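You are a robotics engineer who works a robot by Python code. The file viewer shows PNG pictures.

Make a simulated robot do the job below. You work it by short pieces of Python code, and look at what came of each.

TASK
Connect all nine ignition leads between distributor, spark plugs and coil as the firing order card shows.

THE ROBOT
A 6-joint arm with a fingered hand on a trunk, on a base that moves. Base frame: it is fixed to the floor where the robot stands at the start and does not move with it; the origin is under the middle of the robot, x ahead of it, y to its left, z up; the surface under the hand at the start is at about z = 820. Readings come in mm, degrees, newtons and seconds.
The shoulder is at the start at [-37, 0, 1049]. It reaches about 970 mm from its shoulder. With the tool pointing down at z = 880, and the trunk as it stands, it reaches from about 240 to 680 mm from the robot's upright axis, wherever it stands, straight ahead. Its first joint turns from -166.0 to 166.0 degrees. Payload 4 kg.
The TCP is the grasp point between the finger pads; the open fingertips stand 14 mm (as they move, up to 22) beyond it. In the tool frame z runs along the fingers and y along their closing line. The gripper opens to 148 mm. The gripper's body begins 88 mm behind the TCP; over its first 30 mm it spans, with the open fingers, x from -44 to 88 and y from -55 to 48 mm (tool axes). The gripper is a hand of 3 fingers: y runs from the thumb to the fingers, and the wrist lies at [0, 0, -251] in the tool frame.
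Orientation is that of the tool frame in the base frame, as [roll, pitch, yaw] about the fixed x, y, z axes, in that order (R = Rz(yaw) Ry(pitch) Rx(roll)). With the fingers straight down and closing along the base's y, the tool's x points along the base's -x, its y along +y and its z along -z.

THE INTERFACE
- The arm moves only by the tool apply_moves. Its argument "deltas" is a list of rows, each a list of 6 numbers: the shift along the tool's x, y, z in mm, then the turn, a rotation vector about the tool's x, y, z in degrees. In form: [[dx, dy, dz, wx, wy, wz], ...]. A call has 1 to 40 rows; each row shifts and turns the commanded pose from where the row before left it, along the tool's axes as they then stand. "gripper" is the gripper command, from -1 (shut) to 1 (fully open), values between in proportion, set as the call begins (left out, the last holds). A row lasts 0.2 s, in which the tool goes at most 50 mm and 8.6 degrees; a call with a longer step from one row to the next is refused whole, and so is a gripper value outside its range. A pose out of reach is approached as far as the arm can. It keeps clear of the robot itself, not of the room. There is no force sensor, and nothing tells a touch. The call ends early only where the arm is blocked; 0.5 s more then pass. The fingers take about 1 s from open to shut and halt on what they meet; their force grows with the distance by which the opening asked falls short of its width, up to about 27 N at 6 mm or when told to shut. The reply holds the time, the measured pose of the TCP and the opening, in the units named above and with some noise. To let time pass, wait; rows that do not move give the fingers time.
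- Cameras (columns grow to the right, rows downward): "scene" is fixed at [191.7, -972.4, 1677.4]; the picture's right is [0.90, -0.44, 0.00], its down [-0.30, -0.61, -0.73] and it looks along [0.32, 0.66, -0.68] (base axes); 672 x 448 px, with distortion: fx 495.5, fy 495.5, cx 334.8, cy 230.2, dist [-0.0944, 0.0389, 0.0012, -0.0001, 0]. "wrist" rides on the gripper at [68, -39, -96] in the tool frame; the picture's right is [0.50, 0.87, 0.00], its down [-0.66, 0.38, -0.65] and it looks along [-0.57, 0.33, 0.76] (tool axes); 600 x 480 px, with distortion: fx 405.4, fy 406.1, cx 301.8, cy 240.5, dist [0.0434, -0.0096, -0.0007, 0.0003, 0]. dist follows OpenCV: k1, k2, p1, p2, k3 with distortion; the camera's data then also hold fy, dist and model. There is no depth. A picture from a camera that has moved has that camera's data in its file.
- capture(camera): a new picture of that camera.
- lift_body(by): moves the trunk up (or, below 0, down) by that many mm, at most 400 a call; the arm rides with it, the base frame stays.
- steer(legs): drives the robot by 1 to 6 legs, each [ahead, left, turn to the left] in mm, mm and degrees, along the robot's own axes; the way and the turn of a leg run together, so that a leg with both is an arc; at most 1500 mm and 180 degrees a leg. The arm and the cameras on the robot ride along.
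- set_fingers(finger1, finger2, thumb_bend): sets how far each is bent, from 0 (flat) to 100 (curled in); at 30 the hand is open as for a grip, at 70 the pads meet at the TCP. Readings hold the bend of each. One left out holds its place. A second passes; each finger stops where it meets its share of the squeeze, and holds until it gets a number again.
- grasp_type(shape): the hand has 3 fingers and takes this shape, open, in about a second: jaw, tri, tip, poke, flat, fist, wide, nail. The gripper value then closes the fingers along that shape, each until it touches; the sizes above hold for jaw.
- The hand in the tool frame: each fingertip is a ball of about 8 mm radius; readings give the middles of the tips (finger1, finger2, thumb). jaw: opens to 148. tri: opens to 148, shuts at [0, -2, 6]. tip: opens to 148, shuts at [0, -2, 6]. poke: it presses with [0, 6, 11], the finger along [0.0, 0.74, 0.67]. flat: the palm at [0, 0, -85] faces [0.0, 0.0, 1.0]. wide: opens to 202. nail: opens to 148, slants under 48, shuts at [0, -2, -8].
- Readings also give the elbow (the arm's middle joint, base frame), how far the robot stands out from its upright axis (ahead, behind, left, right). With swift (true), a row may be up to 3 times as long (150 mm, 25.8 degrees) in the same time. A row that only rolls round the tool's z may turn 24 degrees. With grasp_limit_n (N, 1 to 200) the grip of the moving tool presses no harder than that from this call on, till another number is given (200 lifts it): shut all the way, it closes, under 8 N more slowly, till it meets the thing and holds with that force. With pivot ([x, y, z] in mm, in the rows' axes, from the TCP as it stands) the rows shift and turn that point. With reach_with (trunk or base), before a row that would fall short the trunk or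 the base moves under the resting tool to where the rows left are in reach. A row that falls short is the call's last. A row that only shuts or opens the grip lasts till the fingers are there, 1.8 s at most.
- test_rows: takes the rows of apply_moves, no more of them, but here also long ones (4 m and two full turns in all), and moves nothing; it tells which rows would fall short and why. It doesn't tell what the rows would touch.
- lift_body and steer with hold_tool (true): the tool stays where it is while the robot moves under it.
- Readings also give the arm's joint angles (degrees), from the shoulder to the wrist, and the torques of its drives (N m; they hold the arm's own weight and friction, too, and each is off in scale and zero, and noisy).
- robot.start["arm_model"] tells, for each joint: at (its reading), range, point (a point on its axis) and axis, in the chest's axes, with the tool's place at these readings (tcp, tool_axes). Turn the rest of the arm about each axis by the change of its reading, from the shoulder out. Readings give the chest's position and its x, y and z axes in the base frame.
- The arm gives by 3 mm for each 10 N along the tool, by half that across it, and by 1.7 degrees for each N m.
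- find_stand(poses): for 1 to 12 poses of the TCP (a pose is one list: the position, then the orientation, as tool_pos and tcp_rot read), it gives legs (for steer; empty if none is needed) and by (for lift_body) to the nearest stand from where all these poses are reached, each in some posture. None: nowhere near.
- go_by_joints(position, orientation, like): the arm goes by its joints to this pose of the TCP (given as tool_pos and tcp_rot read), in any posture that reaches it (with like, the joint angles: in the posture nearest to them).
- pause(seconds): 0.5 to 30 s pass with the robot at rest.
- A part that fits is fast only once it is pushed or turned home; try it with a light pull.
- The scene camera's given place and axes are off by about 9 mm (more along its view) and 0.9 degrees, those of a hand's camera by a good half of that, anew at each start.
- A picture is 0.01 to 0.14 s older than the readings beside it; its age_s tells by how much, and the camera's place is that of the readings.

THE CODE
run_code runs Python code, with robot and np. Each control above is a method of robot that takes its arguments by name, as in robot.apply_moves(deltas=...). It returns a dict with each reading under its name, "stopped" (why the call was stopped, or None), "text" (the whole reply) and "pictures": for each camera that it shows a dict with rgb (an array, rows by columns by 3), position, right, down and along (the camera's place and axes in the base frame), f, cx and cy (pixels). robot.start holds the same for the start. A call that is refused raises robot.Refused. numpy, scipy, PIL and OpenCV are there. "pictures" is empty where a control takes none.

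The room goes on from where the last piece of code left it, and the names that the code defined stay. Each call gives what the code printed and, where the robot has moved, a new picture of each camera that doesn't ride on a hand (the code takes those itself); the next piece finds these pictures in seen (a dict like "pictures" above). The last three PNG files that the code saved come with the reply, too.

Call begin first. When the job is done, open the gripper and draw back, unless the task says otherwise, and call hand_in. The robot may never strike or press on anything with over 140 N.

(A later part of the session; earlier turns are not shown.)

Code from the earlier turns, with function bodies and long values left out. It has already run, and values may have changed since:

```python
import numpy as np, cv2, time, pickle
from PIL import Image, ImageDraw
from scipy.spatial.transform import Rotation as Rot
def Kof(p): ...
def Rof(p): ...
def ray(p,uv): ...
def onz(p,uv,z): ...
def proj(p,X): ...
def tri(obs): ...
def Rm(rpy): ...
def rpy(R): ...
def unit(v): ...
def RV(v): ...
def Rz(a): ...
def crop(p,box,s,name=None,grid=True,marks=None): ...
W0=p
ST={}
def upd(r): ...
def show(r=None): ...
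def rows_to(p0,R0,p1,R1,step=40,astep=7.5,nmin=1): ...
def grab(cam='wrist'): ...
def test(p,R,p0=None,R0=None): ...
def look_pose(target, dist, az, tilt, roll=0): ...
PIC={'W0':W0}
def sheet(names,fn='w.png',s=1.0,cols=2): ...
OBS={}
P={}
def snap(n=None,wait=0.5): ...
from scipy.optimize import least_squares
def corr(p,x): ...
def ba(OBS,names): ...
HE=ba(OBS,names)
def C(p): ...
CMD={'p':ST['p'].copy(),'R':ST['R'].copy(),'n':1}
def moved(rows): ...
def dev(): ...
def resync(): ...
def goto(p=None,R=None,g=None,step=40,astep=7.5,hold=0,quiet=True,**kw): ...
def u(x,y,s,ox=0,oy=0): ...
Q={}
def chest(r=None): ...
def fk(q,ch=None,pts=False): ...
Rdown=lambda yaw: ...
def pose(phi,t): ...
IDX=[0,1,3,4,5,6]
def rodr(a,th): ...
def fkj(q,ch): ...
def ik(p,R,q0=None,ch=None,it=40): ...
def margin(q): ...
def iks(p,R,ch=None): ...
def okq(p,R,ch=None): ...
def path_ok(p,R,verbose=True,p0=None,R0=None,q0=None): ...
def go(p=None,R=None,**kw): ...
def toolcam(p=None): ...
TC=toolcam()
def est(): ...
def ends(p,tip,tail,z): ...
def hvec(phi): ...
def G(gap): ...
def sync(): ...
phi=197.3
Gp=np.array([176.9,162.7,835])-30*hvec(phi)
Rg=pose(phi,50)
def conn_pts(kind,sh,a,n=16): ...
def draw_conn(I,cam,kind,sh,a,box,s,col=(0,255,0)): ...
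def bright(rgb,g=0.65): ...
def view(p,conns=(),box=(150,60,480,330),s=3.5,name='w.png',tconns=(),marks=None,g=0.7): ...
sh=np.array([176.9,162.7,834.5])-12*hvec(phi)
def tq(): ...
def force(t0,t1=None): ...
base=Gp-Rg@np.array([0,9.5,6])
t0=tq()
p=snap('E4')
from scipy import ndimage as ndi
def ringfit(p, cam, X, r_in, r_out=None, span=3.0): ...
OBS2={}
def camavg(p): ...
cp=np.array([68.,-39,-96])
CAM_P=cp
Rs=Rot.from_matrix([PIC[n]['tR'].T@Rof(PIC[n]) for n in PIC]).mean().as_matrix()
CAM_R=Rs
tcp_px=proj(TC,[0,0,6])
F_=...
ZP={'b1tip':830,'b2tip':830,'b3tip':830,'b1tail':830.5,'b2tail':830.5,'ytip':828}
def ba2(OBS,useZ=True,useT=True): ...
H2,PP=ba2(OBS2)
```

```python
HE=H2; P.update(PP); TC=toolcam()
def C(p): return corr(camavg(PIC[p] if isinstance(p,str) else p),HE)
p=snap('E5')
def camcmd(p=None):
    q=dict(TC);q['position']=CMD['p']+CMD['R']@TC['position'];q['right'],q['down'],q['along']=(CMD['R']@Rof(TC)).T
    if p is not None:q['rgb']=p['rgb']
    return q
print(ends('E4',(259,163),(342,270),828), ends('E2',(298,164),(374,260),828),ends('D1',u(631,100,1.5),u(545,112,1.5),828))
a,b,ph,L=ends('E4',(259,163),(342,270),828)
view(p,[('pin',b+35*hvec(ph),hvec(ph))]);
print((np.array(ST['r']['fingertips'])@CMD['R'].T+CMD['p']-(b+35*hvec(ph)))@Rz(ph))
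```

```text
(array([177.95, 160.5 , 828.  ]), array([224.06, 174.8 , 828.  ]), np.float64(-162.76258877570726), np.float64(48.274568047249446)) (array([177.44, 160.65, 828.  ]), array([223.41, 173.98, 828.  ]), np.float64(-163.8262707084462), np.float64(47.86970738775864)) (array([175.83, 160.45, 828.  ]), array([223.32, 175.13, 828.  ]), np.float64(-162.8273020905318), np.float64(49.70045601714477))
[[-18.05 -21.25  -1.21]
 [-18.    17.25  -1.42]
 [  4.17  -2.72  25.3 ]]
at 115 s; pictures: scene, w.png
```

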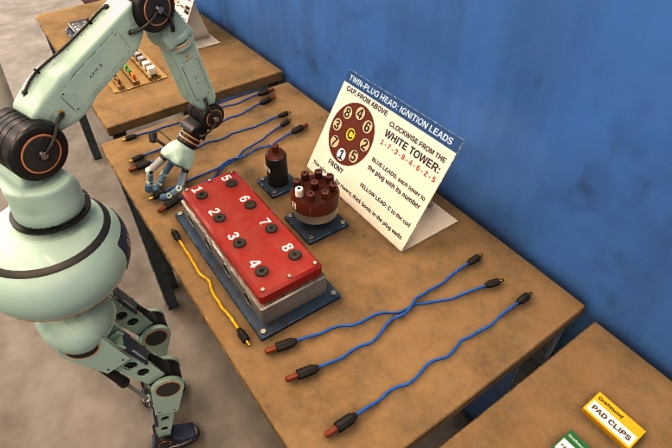

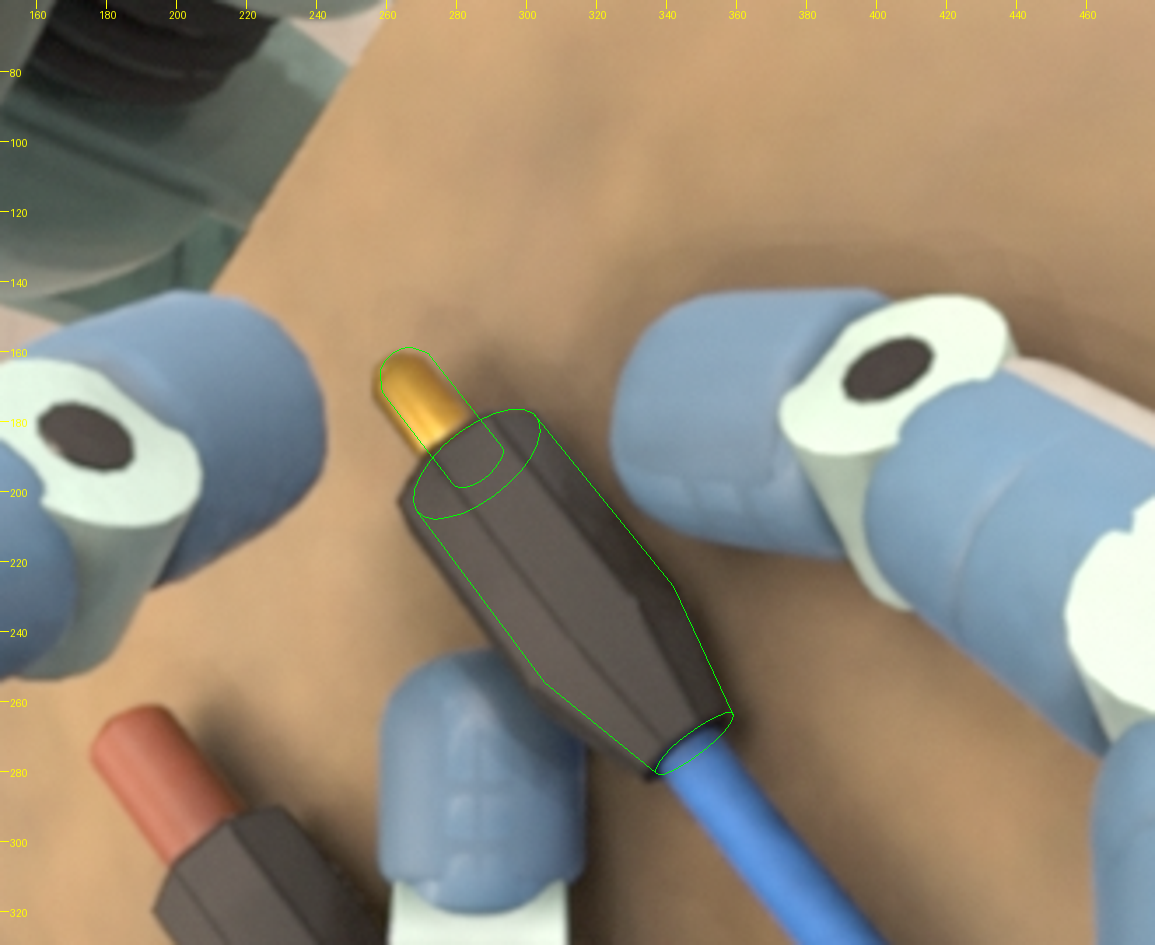

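```python
goto(CMD['p']+Rz(ph)@np.array([0,1.7,0])+[0,0,0.3])
goto(CMD['p']+[0,0,-1.7],g=G(21),hold=2); show(); print(force(t0))
goto(g=-1,hold=4,grasp_limit_n=200); show(); print(force(t0))
p=snap('E6'); I1=view(p,name=None,s=2.7)
goto(CMD['p']+[0,0,15],step=3); show(); print(force(t0))
p=snap('E7'); I2=view(p,name=None,s=2.7)
def hcat(ims,name='w.png'):
    I=Image.new('RGB',(sum(i.size[0] for i in ims),max(i.size[1] for i in ims)));x=0
    for i in ims: I.paste(i,(x,0));x+=i.size[0]
    I.save(name)
hcat([I1,I2])
```

```text
t 116.1 pos [205.3, 169.6, 838.4] rot [-130.1, 0.0, 107.4] gap 23.4 bend [69.0, 68.0, 65.0] 
  tips [[13.1, 3.8, 4.0], [-13.2, 4.0, 3.6], [-0.3, -9.6, 1.2]] 
  q [-29.0, 54.3, 0.0, 107.9, 8.2, 62.9, 5.4] base [3.3, 2.1, -0.2] trunk [-310.0, 7.0]
[ 0.38  0.23 -0.6 ]
t 117.2 pos [205.2, 169.6, 838.4] rot [-130.1, 0.0, 107.4] gap 21.7 bend [69.0, 69.0, 66.0] 
  tips [[13.1, 3.8, 4.0], [-13.2, 4.0, 3.6], [-0.1, -8.3, 0.6]] 
  q [-29.0, 54.3, 0.0, 107.9, 8.2, 62.9, 5.4] base [3.3, 2.1, -0.2] trunk [-310.0, 7.0]
[-0.46 -0.33 -1.32]
t 119.2 pos [205.4, 169.1, 853.5] rot [-130.1, 0.0, 107.4] gap 22.1 bend [69.0, 69.0, 66.0] 
  tips [[13.1, 3.8, 4.0], [-13.2, 5.7, 3.2], [-0.6, -8.0, -0.3]] 
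  q [-29.0, 52.1, 0.0, 109.1, 8.1, 63.9, 5.6] base [3.3, 2.1, -0.2] trunk [-310.0, 7.0]
[-0.01  0.06 -1.05]
at 120 s; pictures: scene, w.png
```

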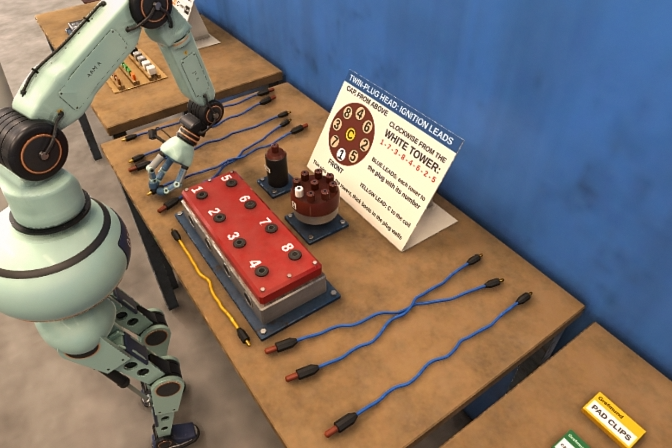

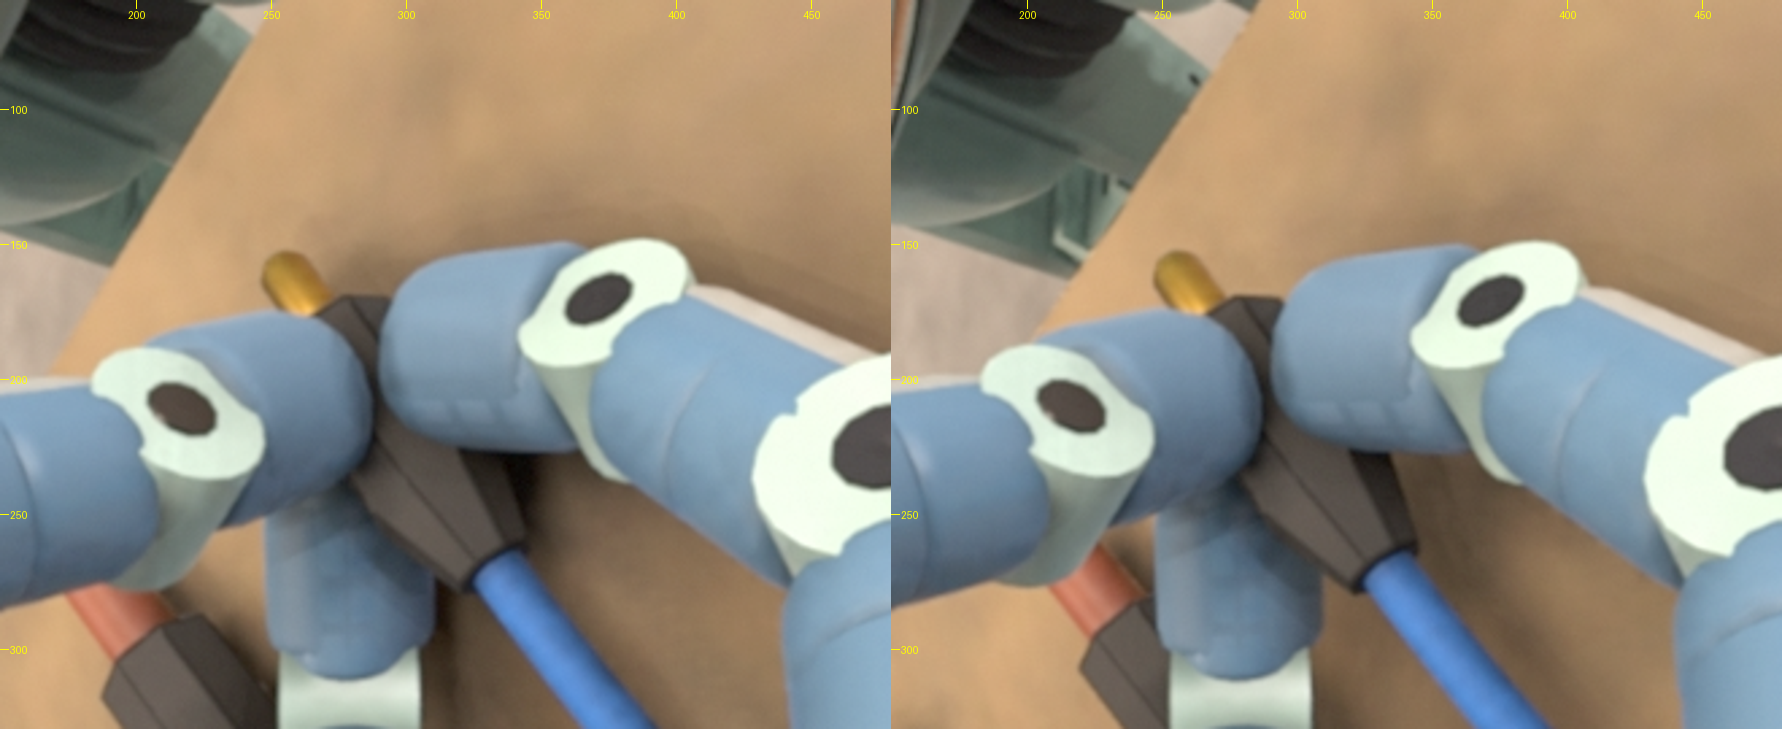

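```python
def scene(box=(100,50,560,448),s=3.5,name='s.png',marks=None):
    p=robot.capture(camera='scene')['pictures']['scene']; crop(p,box,s,name,marks=marks); return p
go(CMD['p']+[30,10,70],step=12)
go((300,200,1010),pose(phi,0),step=15,astep=5); show()
p=snap('E8'); view(p,box=(0,0,600,480),s=2)
scene((100,20,400,260),5);
```

```text
t 124.0 pos [299.3, 199.9, 1009.7] rot [179.6, -0.1, 107.3] gap 21.4 bend [69.0, 69.0, 66.0] 
  tips [[13.6, 5.0, 3.0], [-13.2, 5.7, 3.2], [-0.1, -8.1, 1.3]] 
  q [-33.6, 10.7, 0.0, 129.0, -4.3, 36.1, 19.7] base [3.3, 2.1, -0.2] trunk [-310.0, 7.0]
at 125 s; pictures: scene, w.png, s.png
```

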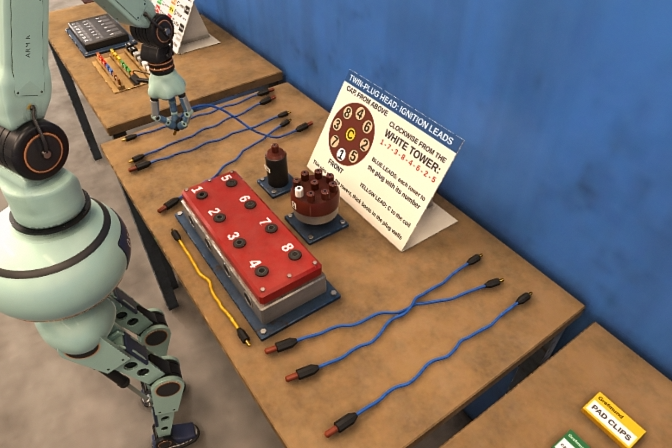

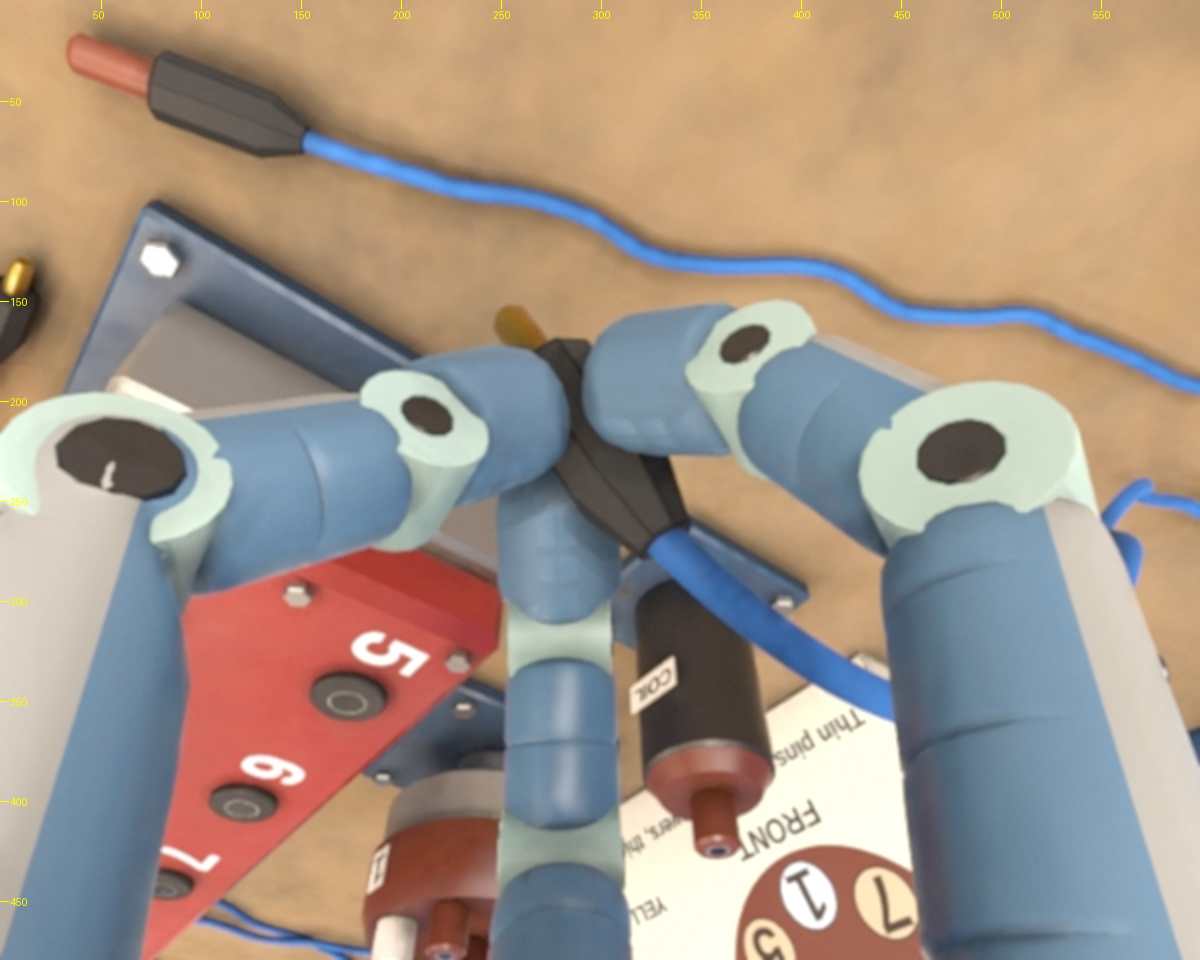

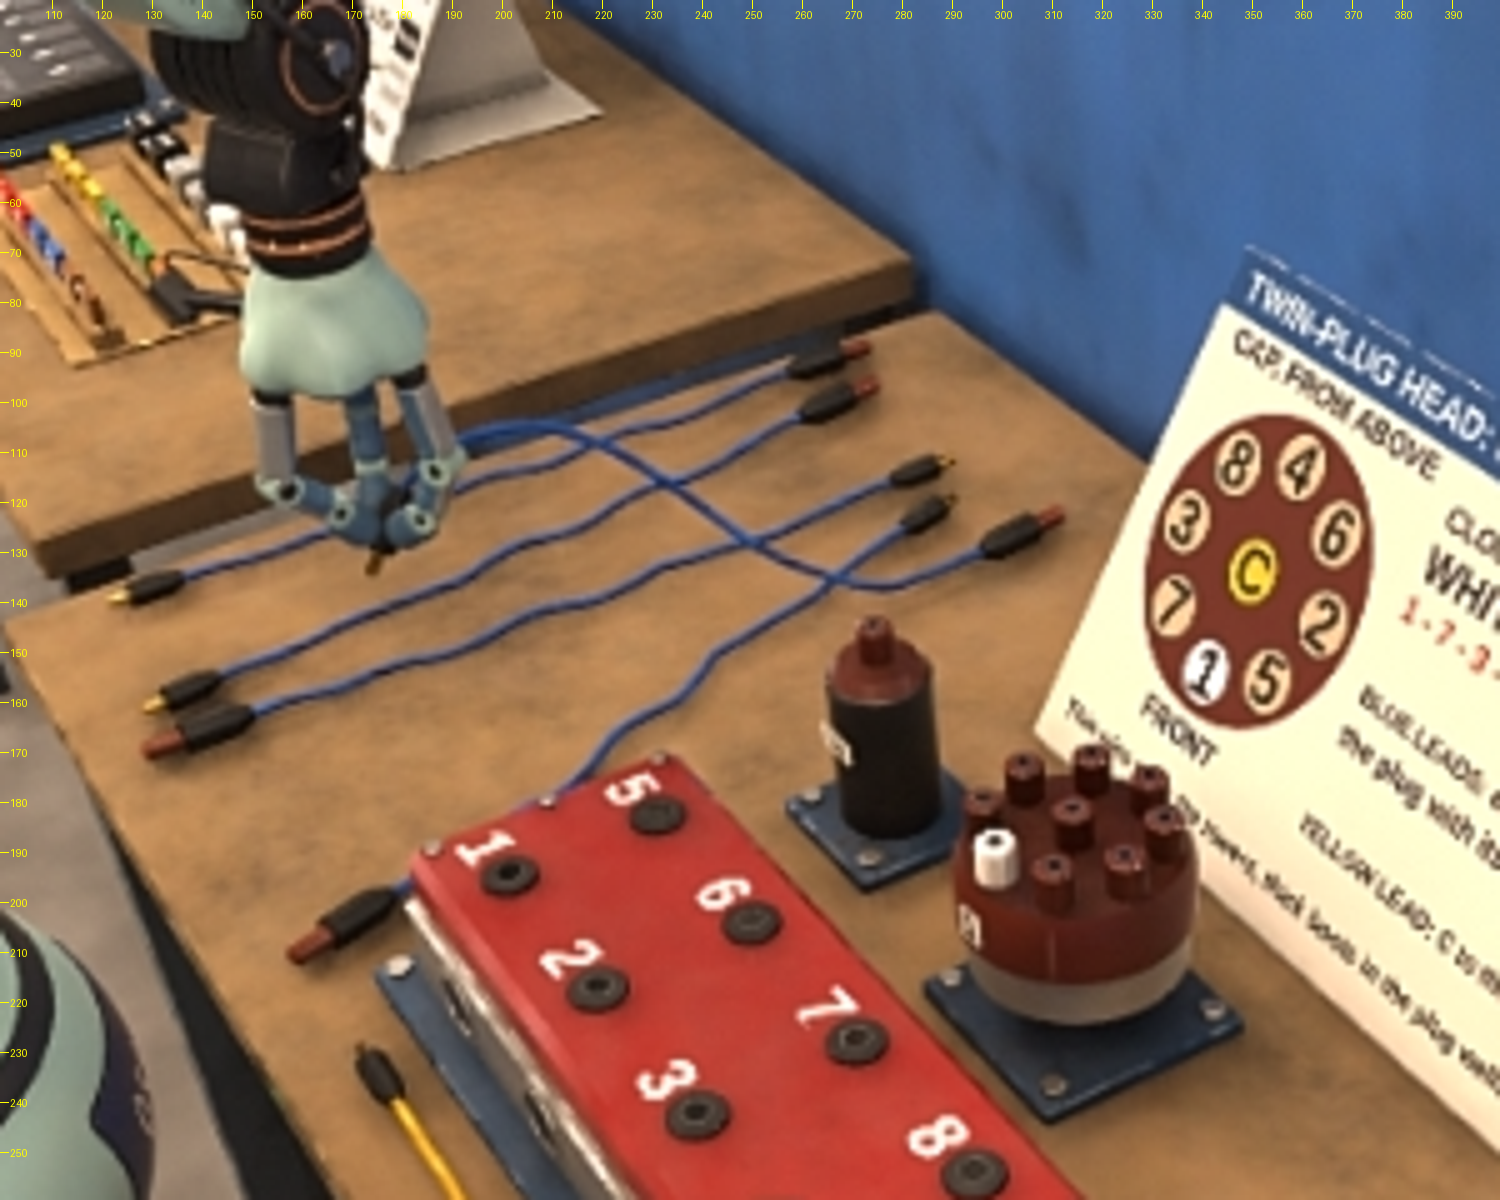

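```python
GRIP_TCP_Z=838.4
Rg=pose(190,50)
go((250,250,930),Rg,step=15,astep=5)
go((240,250,850),step=15); sync(); t0=tq()
for z in [843,841,839.5,838.5,837.5]:
    goto((240,250,z)); F=force(t0); print(z,F)
    if F[2]>1.5: break
goto(CMD['p']+[0,0,1],g=G(36),hold=2); goto(CMD['p']+[0,0,50],step=15)
p_,R_=look_pose((670,320,830),250,60,25); print(p_,rpy(R_))
go((330,260,1000),pose(190,0),g=G(100)); 
go((400,280,1020),pose(100,0)); go((500,280,1000),pose(17,0)); show()
p=snap('F1'); sheet(['F1'],s=1.5)
```

```text
843 [0.54 0.05 0.51]
841 [-0.49  0.04  0.2 ]
839.5 [-0.34  0.36  0.13]
838.5 [0.36 0.44 0.96]
837.5 [-0.83  0.9   3.37]
[641.93 271.05 942.83] [-171.95  -13.68 -150.94]
path: margin -22 jump 5 min|q5| 48 end [-29.  37.   0.  84.  -3.  55. 194.]
Traceback (most recent call last):
  File "code27", line 12, in <module>
    go((400,280,1020),pose(100,0)); go((500,280,1000),pose(17,0)); show()
                                    ~~^^^^^^^^^^^^^^^^^^^^^^^^^^^
  File "code15", line 14, in go
    if not ok: raise RuntimeError('path not ok')
               ^^^^^^^^^^^^^^^^^^^^^^^^^^^^^^^^^
RuntimeError: path not ok
at 138 s; pictures: scene
```

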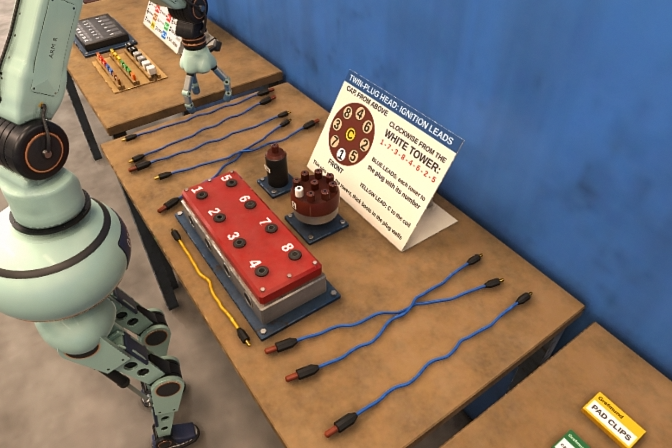

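```python
go((400,280,1020),pose(200,0))
p_,R_=look_pose((300,220,830),300,-60,25); go(p_,R_); snap('F0')
p_,R_=look_pose((670,320,830),290,30,35); print(p_,rpy(R_)); go(p_,R_); snap('F1'); show()
sheet(['F0','F1'],s=1.5)
```

```text
[585.12 270.81 964.09] [-177.09   -5.06  179.9 ]
t 146.7 pos [584.5, 269.3, 963.8] rot [-177.0, -5.2, 179.7] gap 99.8 bend [43.0, 43.0, 44.0] 
  tips [[49.8, 29.2, 6.5], [-49.8, 29.4, 6.0], [-0.8, -57.8, 6.5]] 
  q [-24.9, 56.4, 0.0, 52.5, -2.6, 72.9, -64.1] base [3.3, 2.1, -0.2] trunk [-310.0, 7.0]
at 147 s; pictures: scene, w.png
```

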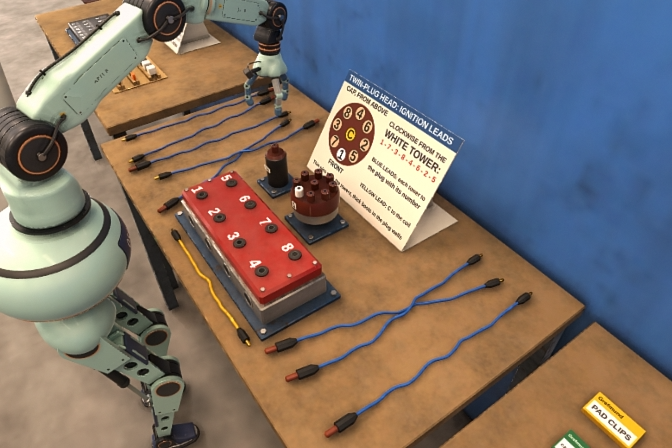

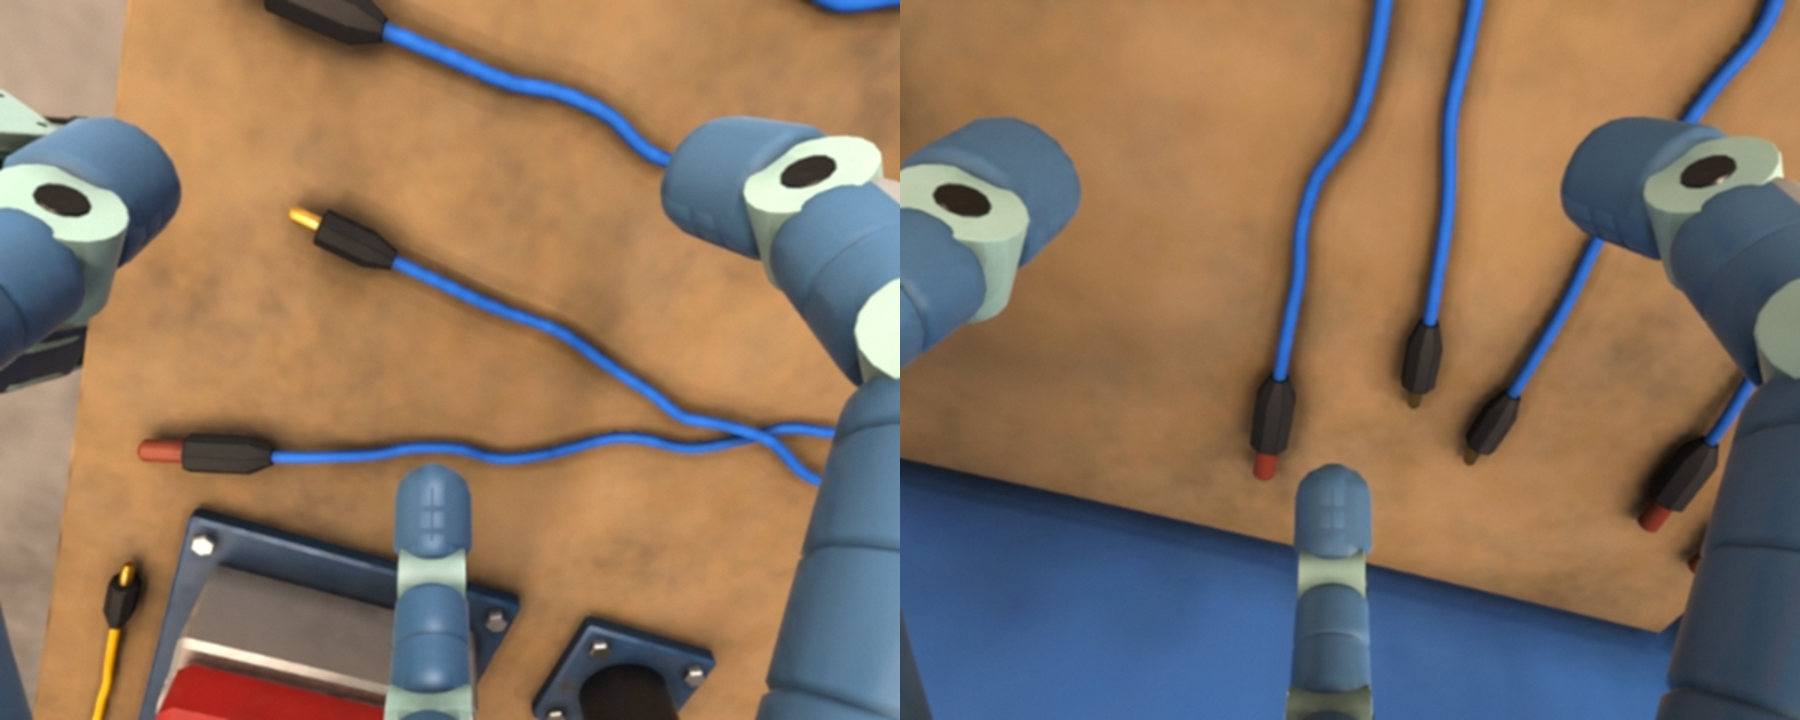

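```python
a,b,ph,L=ends('F1',u(1264,477,1.5,900),u(1281,381,1.5,900),829.5); print(a,b,ph,L)
print(ends('F0',u(290,213,1.5),u(394,262,1.5),827.5))
def plan(wps,q0=None,p0=None,R0=None):
    p0=CMD['p'] if p0 is None else p0;R0=CMD['R'] if R0 is None else R0;q=q0;allok=True
    for p_,R_ in wps:
        ok,q=path_ok(np.array(p_,float),R_,True,p0,R0,q);p0,R0=np.array(p_,float),R_;allok&=ok
    return allok,q
Gp=a-(24+22)*hvec(ph); Rg=pose(ph,50); base=Gp-Rg@np.array([0,9.5,6])
w1=P['w1']
print('back from insertion'); q,e=iks(w1+[0,0,40],pose(45,-40)); print(q,e)
plan([((420,180,1030),pose(60,0)),((560,260,960),pose(55,45)),(base+[0,0,50],Rg),(base,Rg)],q,w1+[0,0,40],pose(45,-40))
print('other side')
q,e=iks(w1+[0,0,40],pose(-45,-40)); print(q,e)
plan([((420,180,1030),pose(-30,0)),((560,260,960),pose(-10,45)),(base+[0,0,50],Rg),(base,Rg)],q,w1+[0,0,40],pose(-45,-40))
```

```text
[758.27 320.39 829.5 ] [694.71 299.63 829.5 ] 18.084701901754773 66.86543310604135
(array([209.05, 243.99, 827.5 ]), array([259.02, 247.11, 827.5 ]), np.float64(-176.42527798323587), np.float64(50.06152232744718))
back from insertion
[-13.74  30.14   0.   118.22 -22.65  64.84 165.78] 0.004727816883401019
path: margin 8 jump 3 min|q5| 47 end [-23.  20.   0. 109.  -2.  47. 145.]
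path: margin 31 jump 18 min|q5| 21 end [-14.  37.   0. 109. 103.  28.  43.]
path: margin -43 jump 23 min|q5| 13 end [-24.  59.   0.  79. 207.  13. -24.]
path: margin -40 jump 3 min|q5| 14 end [-24.  65.   0.  75. 202.  16. -19.]
other side
[  16.47   30.69    0.    117.12   20.87   65.89 -167.01] 0.007893080915984932
path: margin 7 jump 6 min|q5| 47 end [ -23.   20.    0.  109.   -2.   47. -125.]
path: margin 37 jump 14 min|q5| 28 end [-36.  38.   0. 107. -98.  33. -46.]
path: margin 11 jump 12 min|q5| 13 end [ -24.   59.    0.   79. -153.   13.  -24.]
path: margin 6 jump 3 min|q5| 14 end [ -24.   65.    0.   75. -158.   16.  -19.]
at 147 s; pictures: none, as the robot has not moved
```

```python
MODEL={'pin':[(-13.5,2.0),(-12,3),(0,3),(0,7.8),(22.5,7.8),(35.5,4.6)],'boot':[(-23.5,4.5),(-22,5.8),(0,5.8),(0,9.7),(30,9.7),(43.5,4.8)]}
wps=[((580,270,970),pose(-30,25)),((620,270,940),pose(-5,48)),(base+[0,0,50],Rg),(base+[0,0,16],Rg)]
ok,q=plan(wps)
if ok:
    for w_ in wps: go(*w_,g=G(40),astep=4,step=20)
    show(); print(dev()); p=snap('F2'); view(p,[('boot',a-23.5*hvec(ph),hvec(ph))])
```

```text
path: margin 44 jump 4 min|q5| 44 end [-33.  44.   0.  82. -36.  44. -92.]
path: margin 49 jump 15 min|q5| 30 end [ -33.   45.    0.   98. -107.   30.  -45.]
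path: margin 11 jump 16 min|q5| 13 end [ -24.   59.    0.   79. -153.   13.  -24.]
path: margin 7 jump 2 min|q5| 14 end [ -24.   63.    0.   77. -157.   15.  -20.]
dev [-1.28  0.12 -4.93] [-0.44  0.07  0.01]
t 155.2 pos [715.6, 305.9, 853.0] rot [-130.1, -0.4, -71.9] gap 38.3 bend [59.0, 60.0, 60.0] 
  tips [[23.9, 13.9, 5.7], [-23.6, 14.0, 5.3], [0.1, -27.7, 5.8]] 
  q [-24.2, 63.4, 0.0, 76.0, -155.3, 14.7, -21.8] base [3.3, 2.1, -0.2] trunk [-310.0, 7.0]
(array([-0.38, -0.68, -3.63]), array([-0.41, -0.03,  0.01]))
at 156 s; pictures: scene, w.png
```

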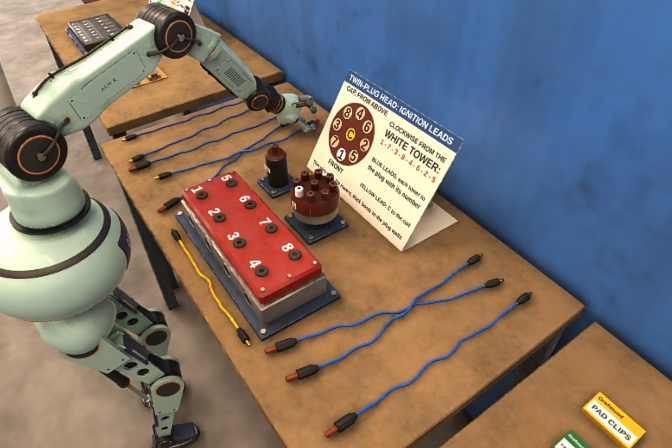

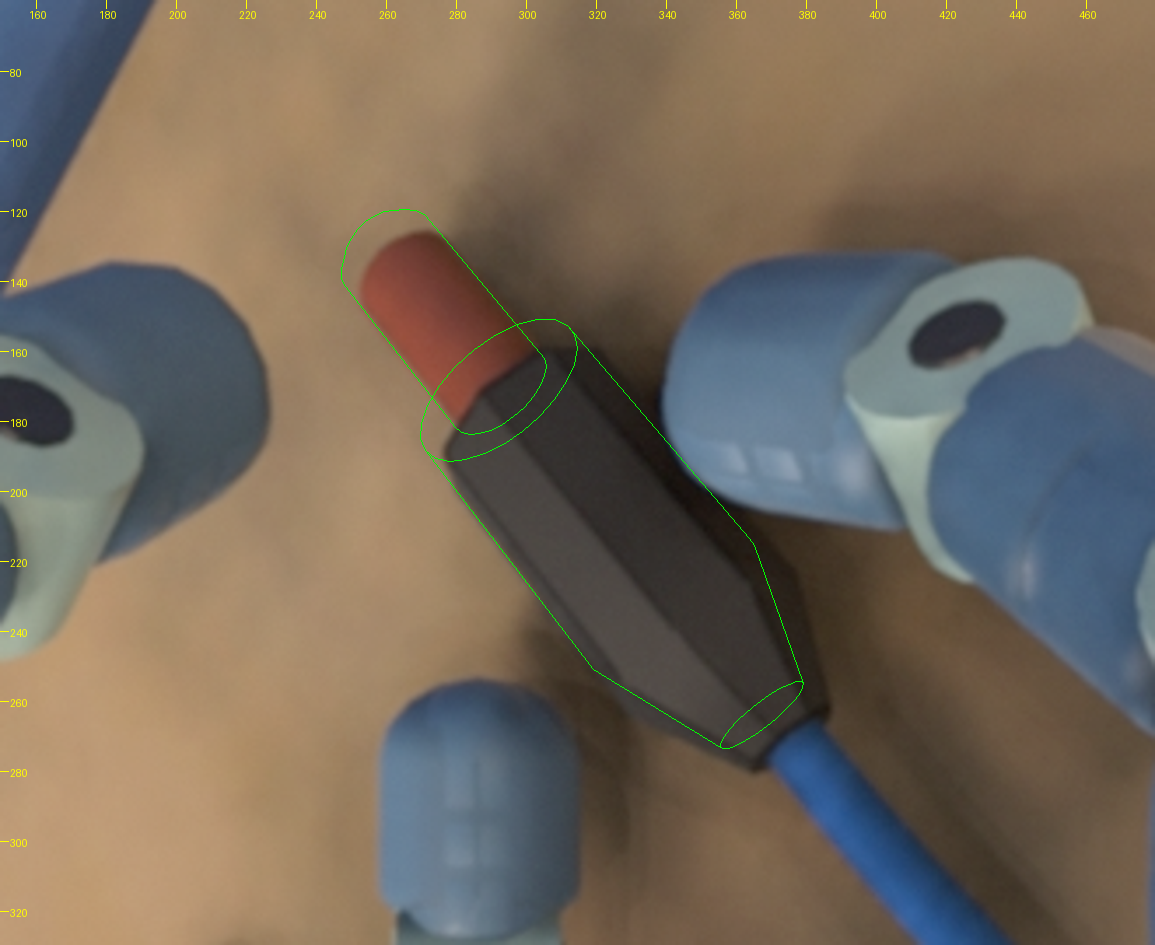

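```python
MODEL['boot']=[(-23,4.5),(-21.5,5.8),(0,5.8),(0,9.7),(31.5,9.7),(44.5,4.8)]
ZAX={'pin':827.5,'boot':829.3}; TAIL={'pin':35.5,'boot':44.5}
def touch_down(step=1.0,nmax=14,thr=1.2,verbose=False):
    goto(CMD['p']+[0,0,-0.7]); t0=tq(); goto(CMD['p']+[0,0,-0.7]); t0=(t0+tq())/2
    for i in range(nmax):
        goto(CMD['p']+[0,0,-step]); F=force(t0)
        if verbose: print(round(CMD['p'][2],1),F,dev()[0])
        if F[2]>thr: return F,t0
    raise RuntimeError('no table contact')
def pick(kind,sh,ph,s,t=50,Rg=None,lift=15):
    # sh: shoulder point of the lying connector, side fingers at s behind it
    Rg=pose(ph,t) if Rg is None else Rg; gap={'pin':30,'boot':34}[kind]; r=gap/2+8
    xy=sh-s*hvec(ph); tcp=xy-Rg@np.array([0,4.8,3.4]); z0=828-(Rg@np.array([0,r/2,6]))[2]
    goto([tcp[0],tcp[1],max(CMD['p'][2],z0+12)],Rg,g=G(gap),hold=1); goto([tcp[0],tcp[1],z0+5],step=5)
    F,t0=touch_down(); print('contact at',CMD['p'][2]-z0,F)
    goto(CMD['p']+[0,0,-0.8],g=G(20),hold=2); goto(g=-1,hold=3); F=force(t0)
    goto(CMD['p']+[0,0,lift],step=3); print('closed F',F,'gap',ST['r']['finger_gap'],ST['r']['fingertips'])
sync()
b=onz(camcmd(),(376,270),829.3); a_=onz(camcmd(),(263,135),829.3); ph2=np.degrees(np.arctan2(*(a_-b)[1::-1])); print(b,a_,ph2,np.linalg.norm(a_-b))
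b=onz(C('F2'),(376,270),829.3); print(b)
pick('boot',b+44.5*hvec(ph2),ph2,24,Rg=Rg)
p=snap('F3'); view(p); show()
```

```text
[692.81 299.17 829.3 ] [756.92 321.15 829.3 ] 18.929991499339682 67.76786927188104
[691.68 297.62 829.3 ]
contact at -2.400000000000091 [1.64 0.95 1.62]
closed F [ 1.6   0.6  -0.75] gap 21.8 [[15.6, 5.7, 3.6], [-13.0, 5.5, 3.6], [-0.6, -9.8, 1.4]]
t 165.1 pos [711.0, 302.8, 853.5] rot [-130.2, 0.3, -71.9] gap 21.5 bend [67.0, 67.0, 66.0] 
  tips [[13.9, 5.9, 3.7], [-13.0, 5.5, 3.6], [-0.6, -9.8, 1.4]] 
  q [-23.8, 62.6, 0.0, 77.7, -159.2, 15.3, -17.6] base [3.3, 2.1, -0.2] trunk [-310.0, 7.0]
at 165 s; pictures: scene, w.png
```

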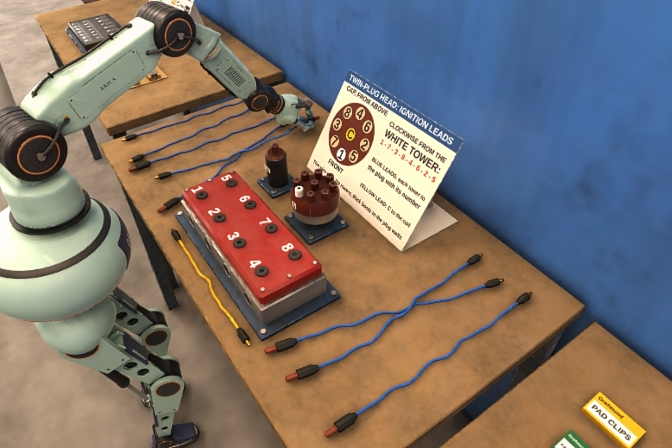

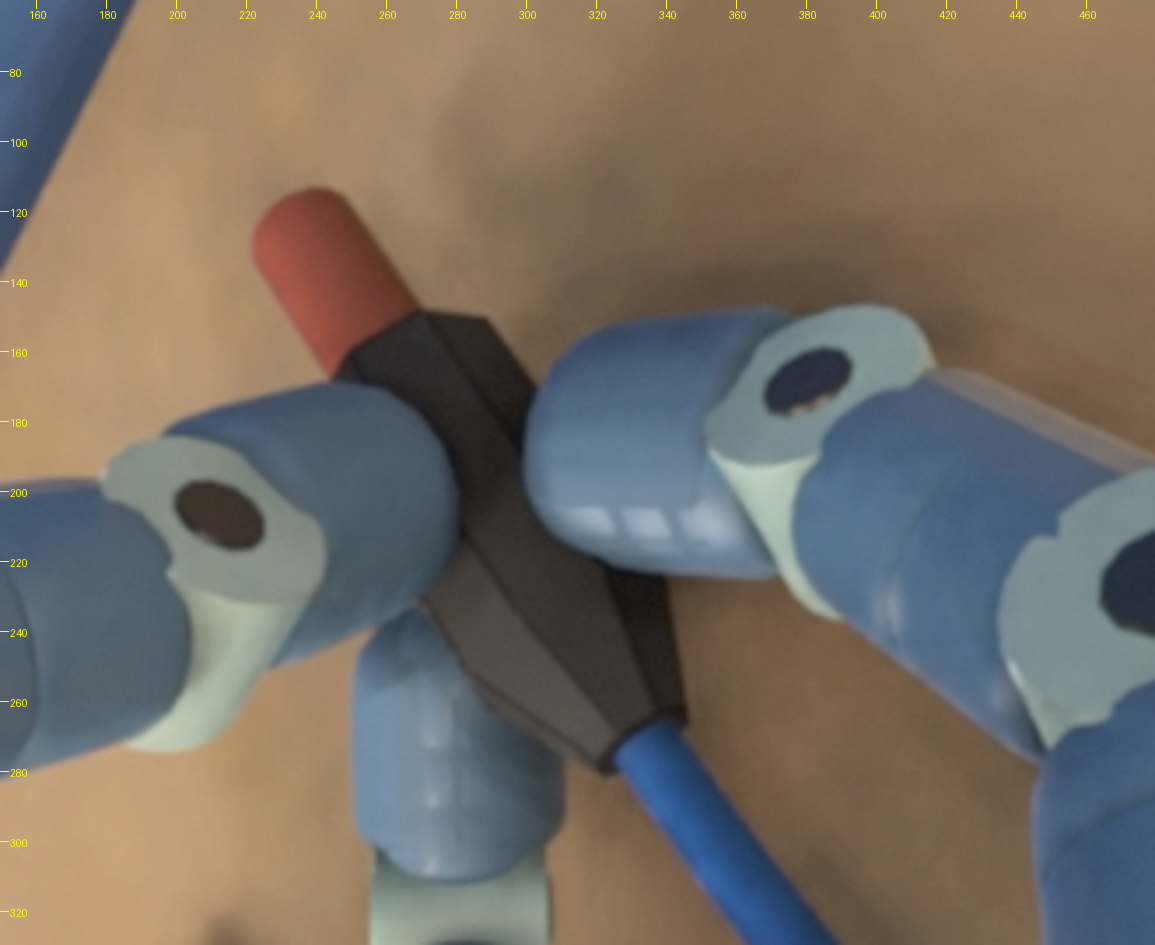

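```python
def onplane(cam,uv,n,c):
    o,d=ray(cam,uv);n=np.array(n,float); return o+d*(c-o@n)/(d@n)
def finger_mask(tips,grow=1.5):
    m=np.zeros((480,600),np.uint8)
    for i in (0,2):
        t=tips[i];rd=unit([t[0],t[1],0]) if i==0 else np.array([0,-1.,0]); rd=np.array([.866,.5,0]) if i==0 else rd
        for f in np.linspace(0,1,8):
            c=t+f*(rd*18+[0,0,-15]);uv=proj(TC,c);rr=(8.5+grow+1.5*min(1,3*f))*405/np.linalg.norm(c-TC['position']);cv2.circle(m,(int(uv[0]),int(uv[1])),int(rr),1,-1)
    return m
def outline(cam,kind,sh,a):
    # silhouette sample points: returns list of (pixel, normal, part)
    rings=[proj(cam,r) for r in conn_pts(kind,sh,a,32)];out=[]
    H=[cv2.convexHull(np.vstack(g).astype(np.float32))[:,0] for g in (rings[0:3],rings[3:6])]
    for k,h in enumerate(H):
        hh=np.vstack([h,h[:1]]);seg=np.linalg.norm(np.diff(hh,axis=0),axis=1);cs=np.r_[0,np.cumsum(seg)];ss=np.linspace(0,cs[-1],90 if k==0 else 120,endpoint=False)
        pts=np.c_[np.interp(ss,cs,hh[:,0]),np.interp(ss,cs,hh[:,1])];tg=np.roll(pts,-1,0)-np.roll(pts,1,0);nr=np.c_[tg[:,1],-tg[:,0]];nr/=np.linalg.norm(nr,axis=1)[:,None]
        if ((pts-pts.mean(0))*nr).sum()<0: nr=-nr
        for p_,n_ in zip(pts,nr):
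            if k==0 and cv2.pointPolygonTest(H[1],(float(p_[0]),float(p_[1])),True)>-3: continue
            out.append((p_,n_,k))
    return out,H
def hulls(cam,kind,sh,a):
    rings=[proj(cam,r) for r in conn_pts(kind,sh,a,32)]
    return [cv2.convexHull(np.vstack(g).astype(np.float32))[:,0] for g in (rings[0:3],rings[3:6])]
def edge_points(p,cam,kind,sh,a,mask=None,rng=5):
    im=cv2.GaussianBlur(np.sqrt(p['rgb'].astype(np.float32)/255),(0,0),0.7);O,H=outline(cam,kind,sh,a);E=[];ts=np.arange(-rng,rng+.01,.25)
    tail=proj(cam,sh-unit(a)*(TAIL[kind]+3));cr=4.2*405/np.linalg.norm(sh-cam['position'])
    for p_,n_,k in O:
        if not(8<p_[0]<591 and 8<p_[1]<471): continue
        if mask is not None and mask[int(p_[1]),int(p_[0])]: continue
        xy=p_+np.outer(ts,n_);v=np.array([ndi.map_coordinates(im[...,c],[xy[:,1],xy[:,0]],order=1) for c in range(3)])
        g=np.linalg.norm(v[:,6:]-v[:,:-6],axis=0);tt=ts[3:-3];j=int(np.argmax(g*(1-0.25*(tt/rng)**2)))
        if g[j]>0.035 and 0<j<len(g)-1: E.append((p_+n_*tt[j],k,min(1,g[j]/0.1)))
    return E
def fit_conn(p,cam,kind,mk,x0,prior=None,mask=None,rngs=(7,4,3)):
    x=np.array(x0,float)
    for rng in rngs:
        E=edge_points(p,cam,kind,*mk(x),mask,rng)
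        def res(x):
            H=hulls(cam,kind,*mk(x));r=[cv2.pointPolygonTest(H[k],(float(e[0]),float(e[1])),True)*w*(1 if k==0 else .5) for e,k,w in E]
            return np.r_[r,prior(x) if prior else []]
        s=least_squares(res,x,loss='cauchy',f_scale=0.7,diff_step=None,x_scale=1,jac=lambda x:np.array([(res(x+d)-res(x-d))/.1 for d in np.eye(len(x))*.05]).T);x=s.x
    return x,E,float(np.sqrt(np.median(s.fun**2)))
def axis_of(th,yaw): return unit([np.tan(np.radians(yaw)),-np.sin(np.radians(th)),np.cos(np.radians(th))])
def inhand(p,kind,tip=None,tail=None,prev=None,show_=True,xs=0.5,ys=1.5,name='w.png'):
    tips=p['tips'];xm=(tips[0,0]+tips[1,0])/2*.6+tips[2,0]*.2;gc=(tips[0]+tips[1])/2
    if prev is None:
        A=onplane(TC,tip,[1,0,0],xm);B=onplane(TC,tail,[1,0,0],xm);a=unit(A-B);sh=B+a*TAIL[kind]
    else: sh,a=prev
    mk=lambda x:(x[:3],axis_of(x[3],x[4]))
    def prior(x):
        sh,a=mk(x);c=sh+a*((gc-sh)@a); return np.array([(c[0]-xm)/xs,x[4]/ys])*3
    x,E,r=fit_conn(p,TC,kind,mk,np.r_[sh,np.degrees(np.arctan2(-a[1],a[2])),0],prior,finger_mask(tips))
    sh,a=mk(x);tp=sh-a*MODEL[kind][0][0];m=np.cross([1,0,0],a)
    print('inhand sh',sh,'theta %.1f yaw %.1f'%(x[3],x[4]),'tip',tp,'res %.2f n %d'%(r,len(E)),'| finger s',-(tips-sh)@a,'up',(tips-sh)@m)
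    if show_: view(p,tconns=[(kind,sh,a)],box=(190,80,400,300),s=3.6,marks=None,name=name)
    return sh,a
IH=inhand(PIC['F3'],'boot',(234,124),(333,271))
inhand(PIC['F3'],'boot',(234,124),(333,271),show_=False,xs=10,ys=20)
inhand(PIC['E7'],'pin',(252,157),(333,268),name='w2.png'); inhand(PIC['E7'],'pin',(252,157),(333,268),show_=False,xs=10,ys=20);
```

```text
inhand sh [ 0.14 -8.37 24.56] theta 34.4 yaw -0.0 tip [  0.13 -21.36  43.54] res 0.15 n 95 | finger s [25.28 25.12 18.3 ] up [ 0.01  0.4  14.27]
inhand sh [-1.19 -7.51 26.25] theta 37.5 yaw 2.5 tip [ -0.17 -21.49  44.49] res 0.23 n 111 | finger s [25.37 26.39 18.29] up [ 3.07  3.44 16.91]
inhand sh [ 0.12 -4.46 17.01] theta 38.4 yaw 0.7 tip [  0.28 -12.83  27.6 ] res 0.46 n 97 | finger s [15.17 17.29 10.06] up [ 1.6   0.61 12.61]
inhand sh [-0.58 -4.12 18.15] theta 39.6 yaw 1.7 tip [ -0.17 -12.73  28.54] res 0.37 n 101 | finger s [15.53 18.14 10.41] up [ 2.93  1.97 13.81]
at 165 s; pictures: w.png, w2.png
```

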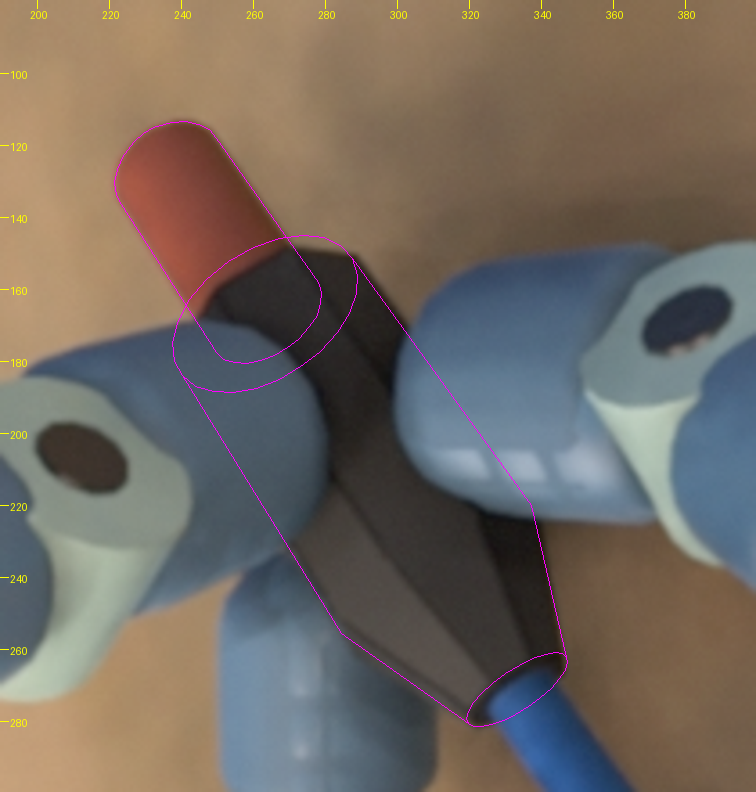

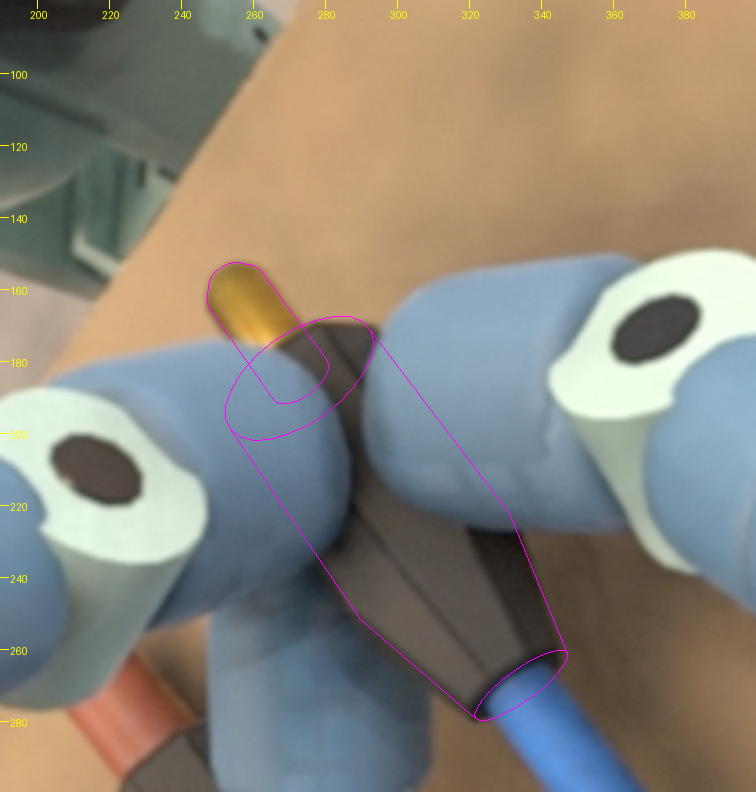

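```python
def ins_R(psi,a):
    R=pose(psi,-np.degrees(np.arctan2(-a[1],a[2]))); v=R@a; ax=np.cross(v,[0,0,-1.]); return RV(np.degrees(ax))@R
def tip_of(kind,IH): return IH[0]-IH[1]*MODEL[kind][0][0]
Ri=ins_R(-45,IH[1]); tipT=tip_of('boot',IH); tgt=P['w1']
wps=[((690,298,900),Rg),((620,270,1000),pose(-5,45)),((540,230,1070),pose(-30,10)),((420,140,1110),pose(-40,-20)),(tgt+[0,0,60]-Ri@tipT,Ri),(tgt+[0,0,15]-Ri@tipT,Ri)]
ok,q=plan(wps)
if ok:
    for w_ in wps: go(*w_,astep=4,step=20)
    sync(); go(*wps[-1]); p=snap('F4'); show(); IH=inhand(p,'boot',prev=IH,show_=False)
    view(p,tconns=[('boot',)+IH],box=(50,0,450,320),s=3,marks=[tuple(proj(C(p),tgt))])
```

```text
path: margin 5 jump 5 min|q5| 16 end [ -24.   55.    0.   86. -158.   16.  -18.]
path: margin 22 jump 17 min|q5| 17 end [-32.  38.   0.  97. -87.  27. -67.]
path: margin 51 jump 15 min|q5| 28 end [ -27.   31.    0.   83.  -12.   57. -117.]
path: margin 36 jump 6 min|q5| 59 end [ -10.   19.    0.   97.   15.   73. -136.]
path: margin 10 jump 4 min|q5| 70 end [  16.   19.    0.  118.   18.   70. -162.]
path: margin 8 jump 3 min|q5| 64 end [  16.   25.    0.  119.   19.   64. -164.]
dev [-1.7 -4.6  2.2] [0.27 0.17 0.1 ]
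t 177.6 pos [303.5, -17.5, 989.7] rot [145.7, 0.3, -135.1] gap 19.9 bend [67.0, 67.0, 66.0] 
  tips [[13.9, 6.4, 3.6], [-13.0, 5.5, 3.6], [-0.3, -9.5, 2.6]] 
  q [16.0, 24.9, 0.0, 119.0, 19.3, 63.9, -164.9] base [3.3, 2.1, -0.2] trunk [-310.0, 7.0]
inhand sh [ 0.35 -6.87 25.67] theta 30.6 yaw 0.3 tip [  0.47 -18.56  45.48] res 0.26 n 98 | finger s [25.68 25.37 18.53] up [-0.19  0.58 14.01]
at 178 s; pictures: scene, w.png
```

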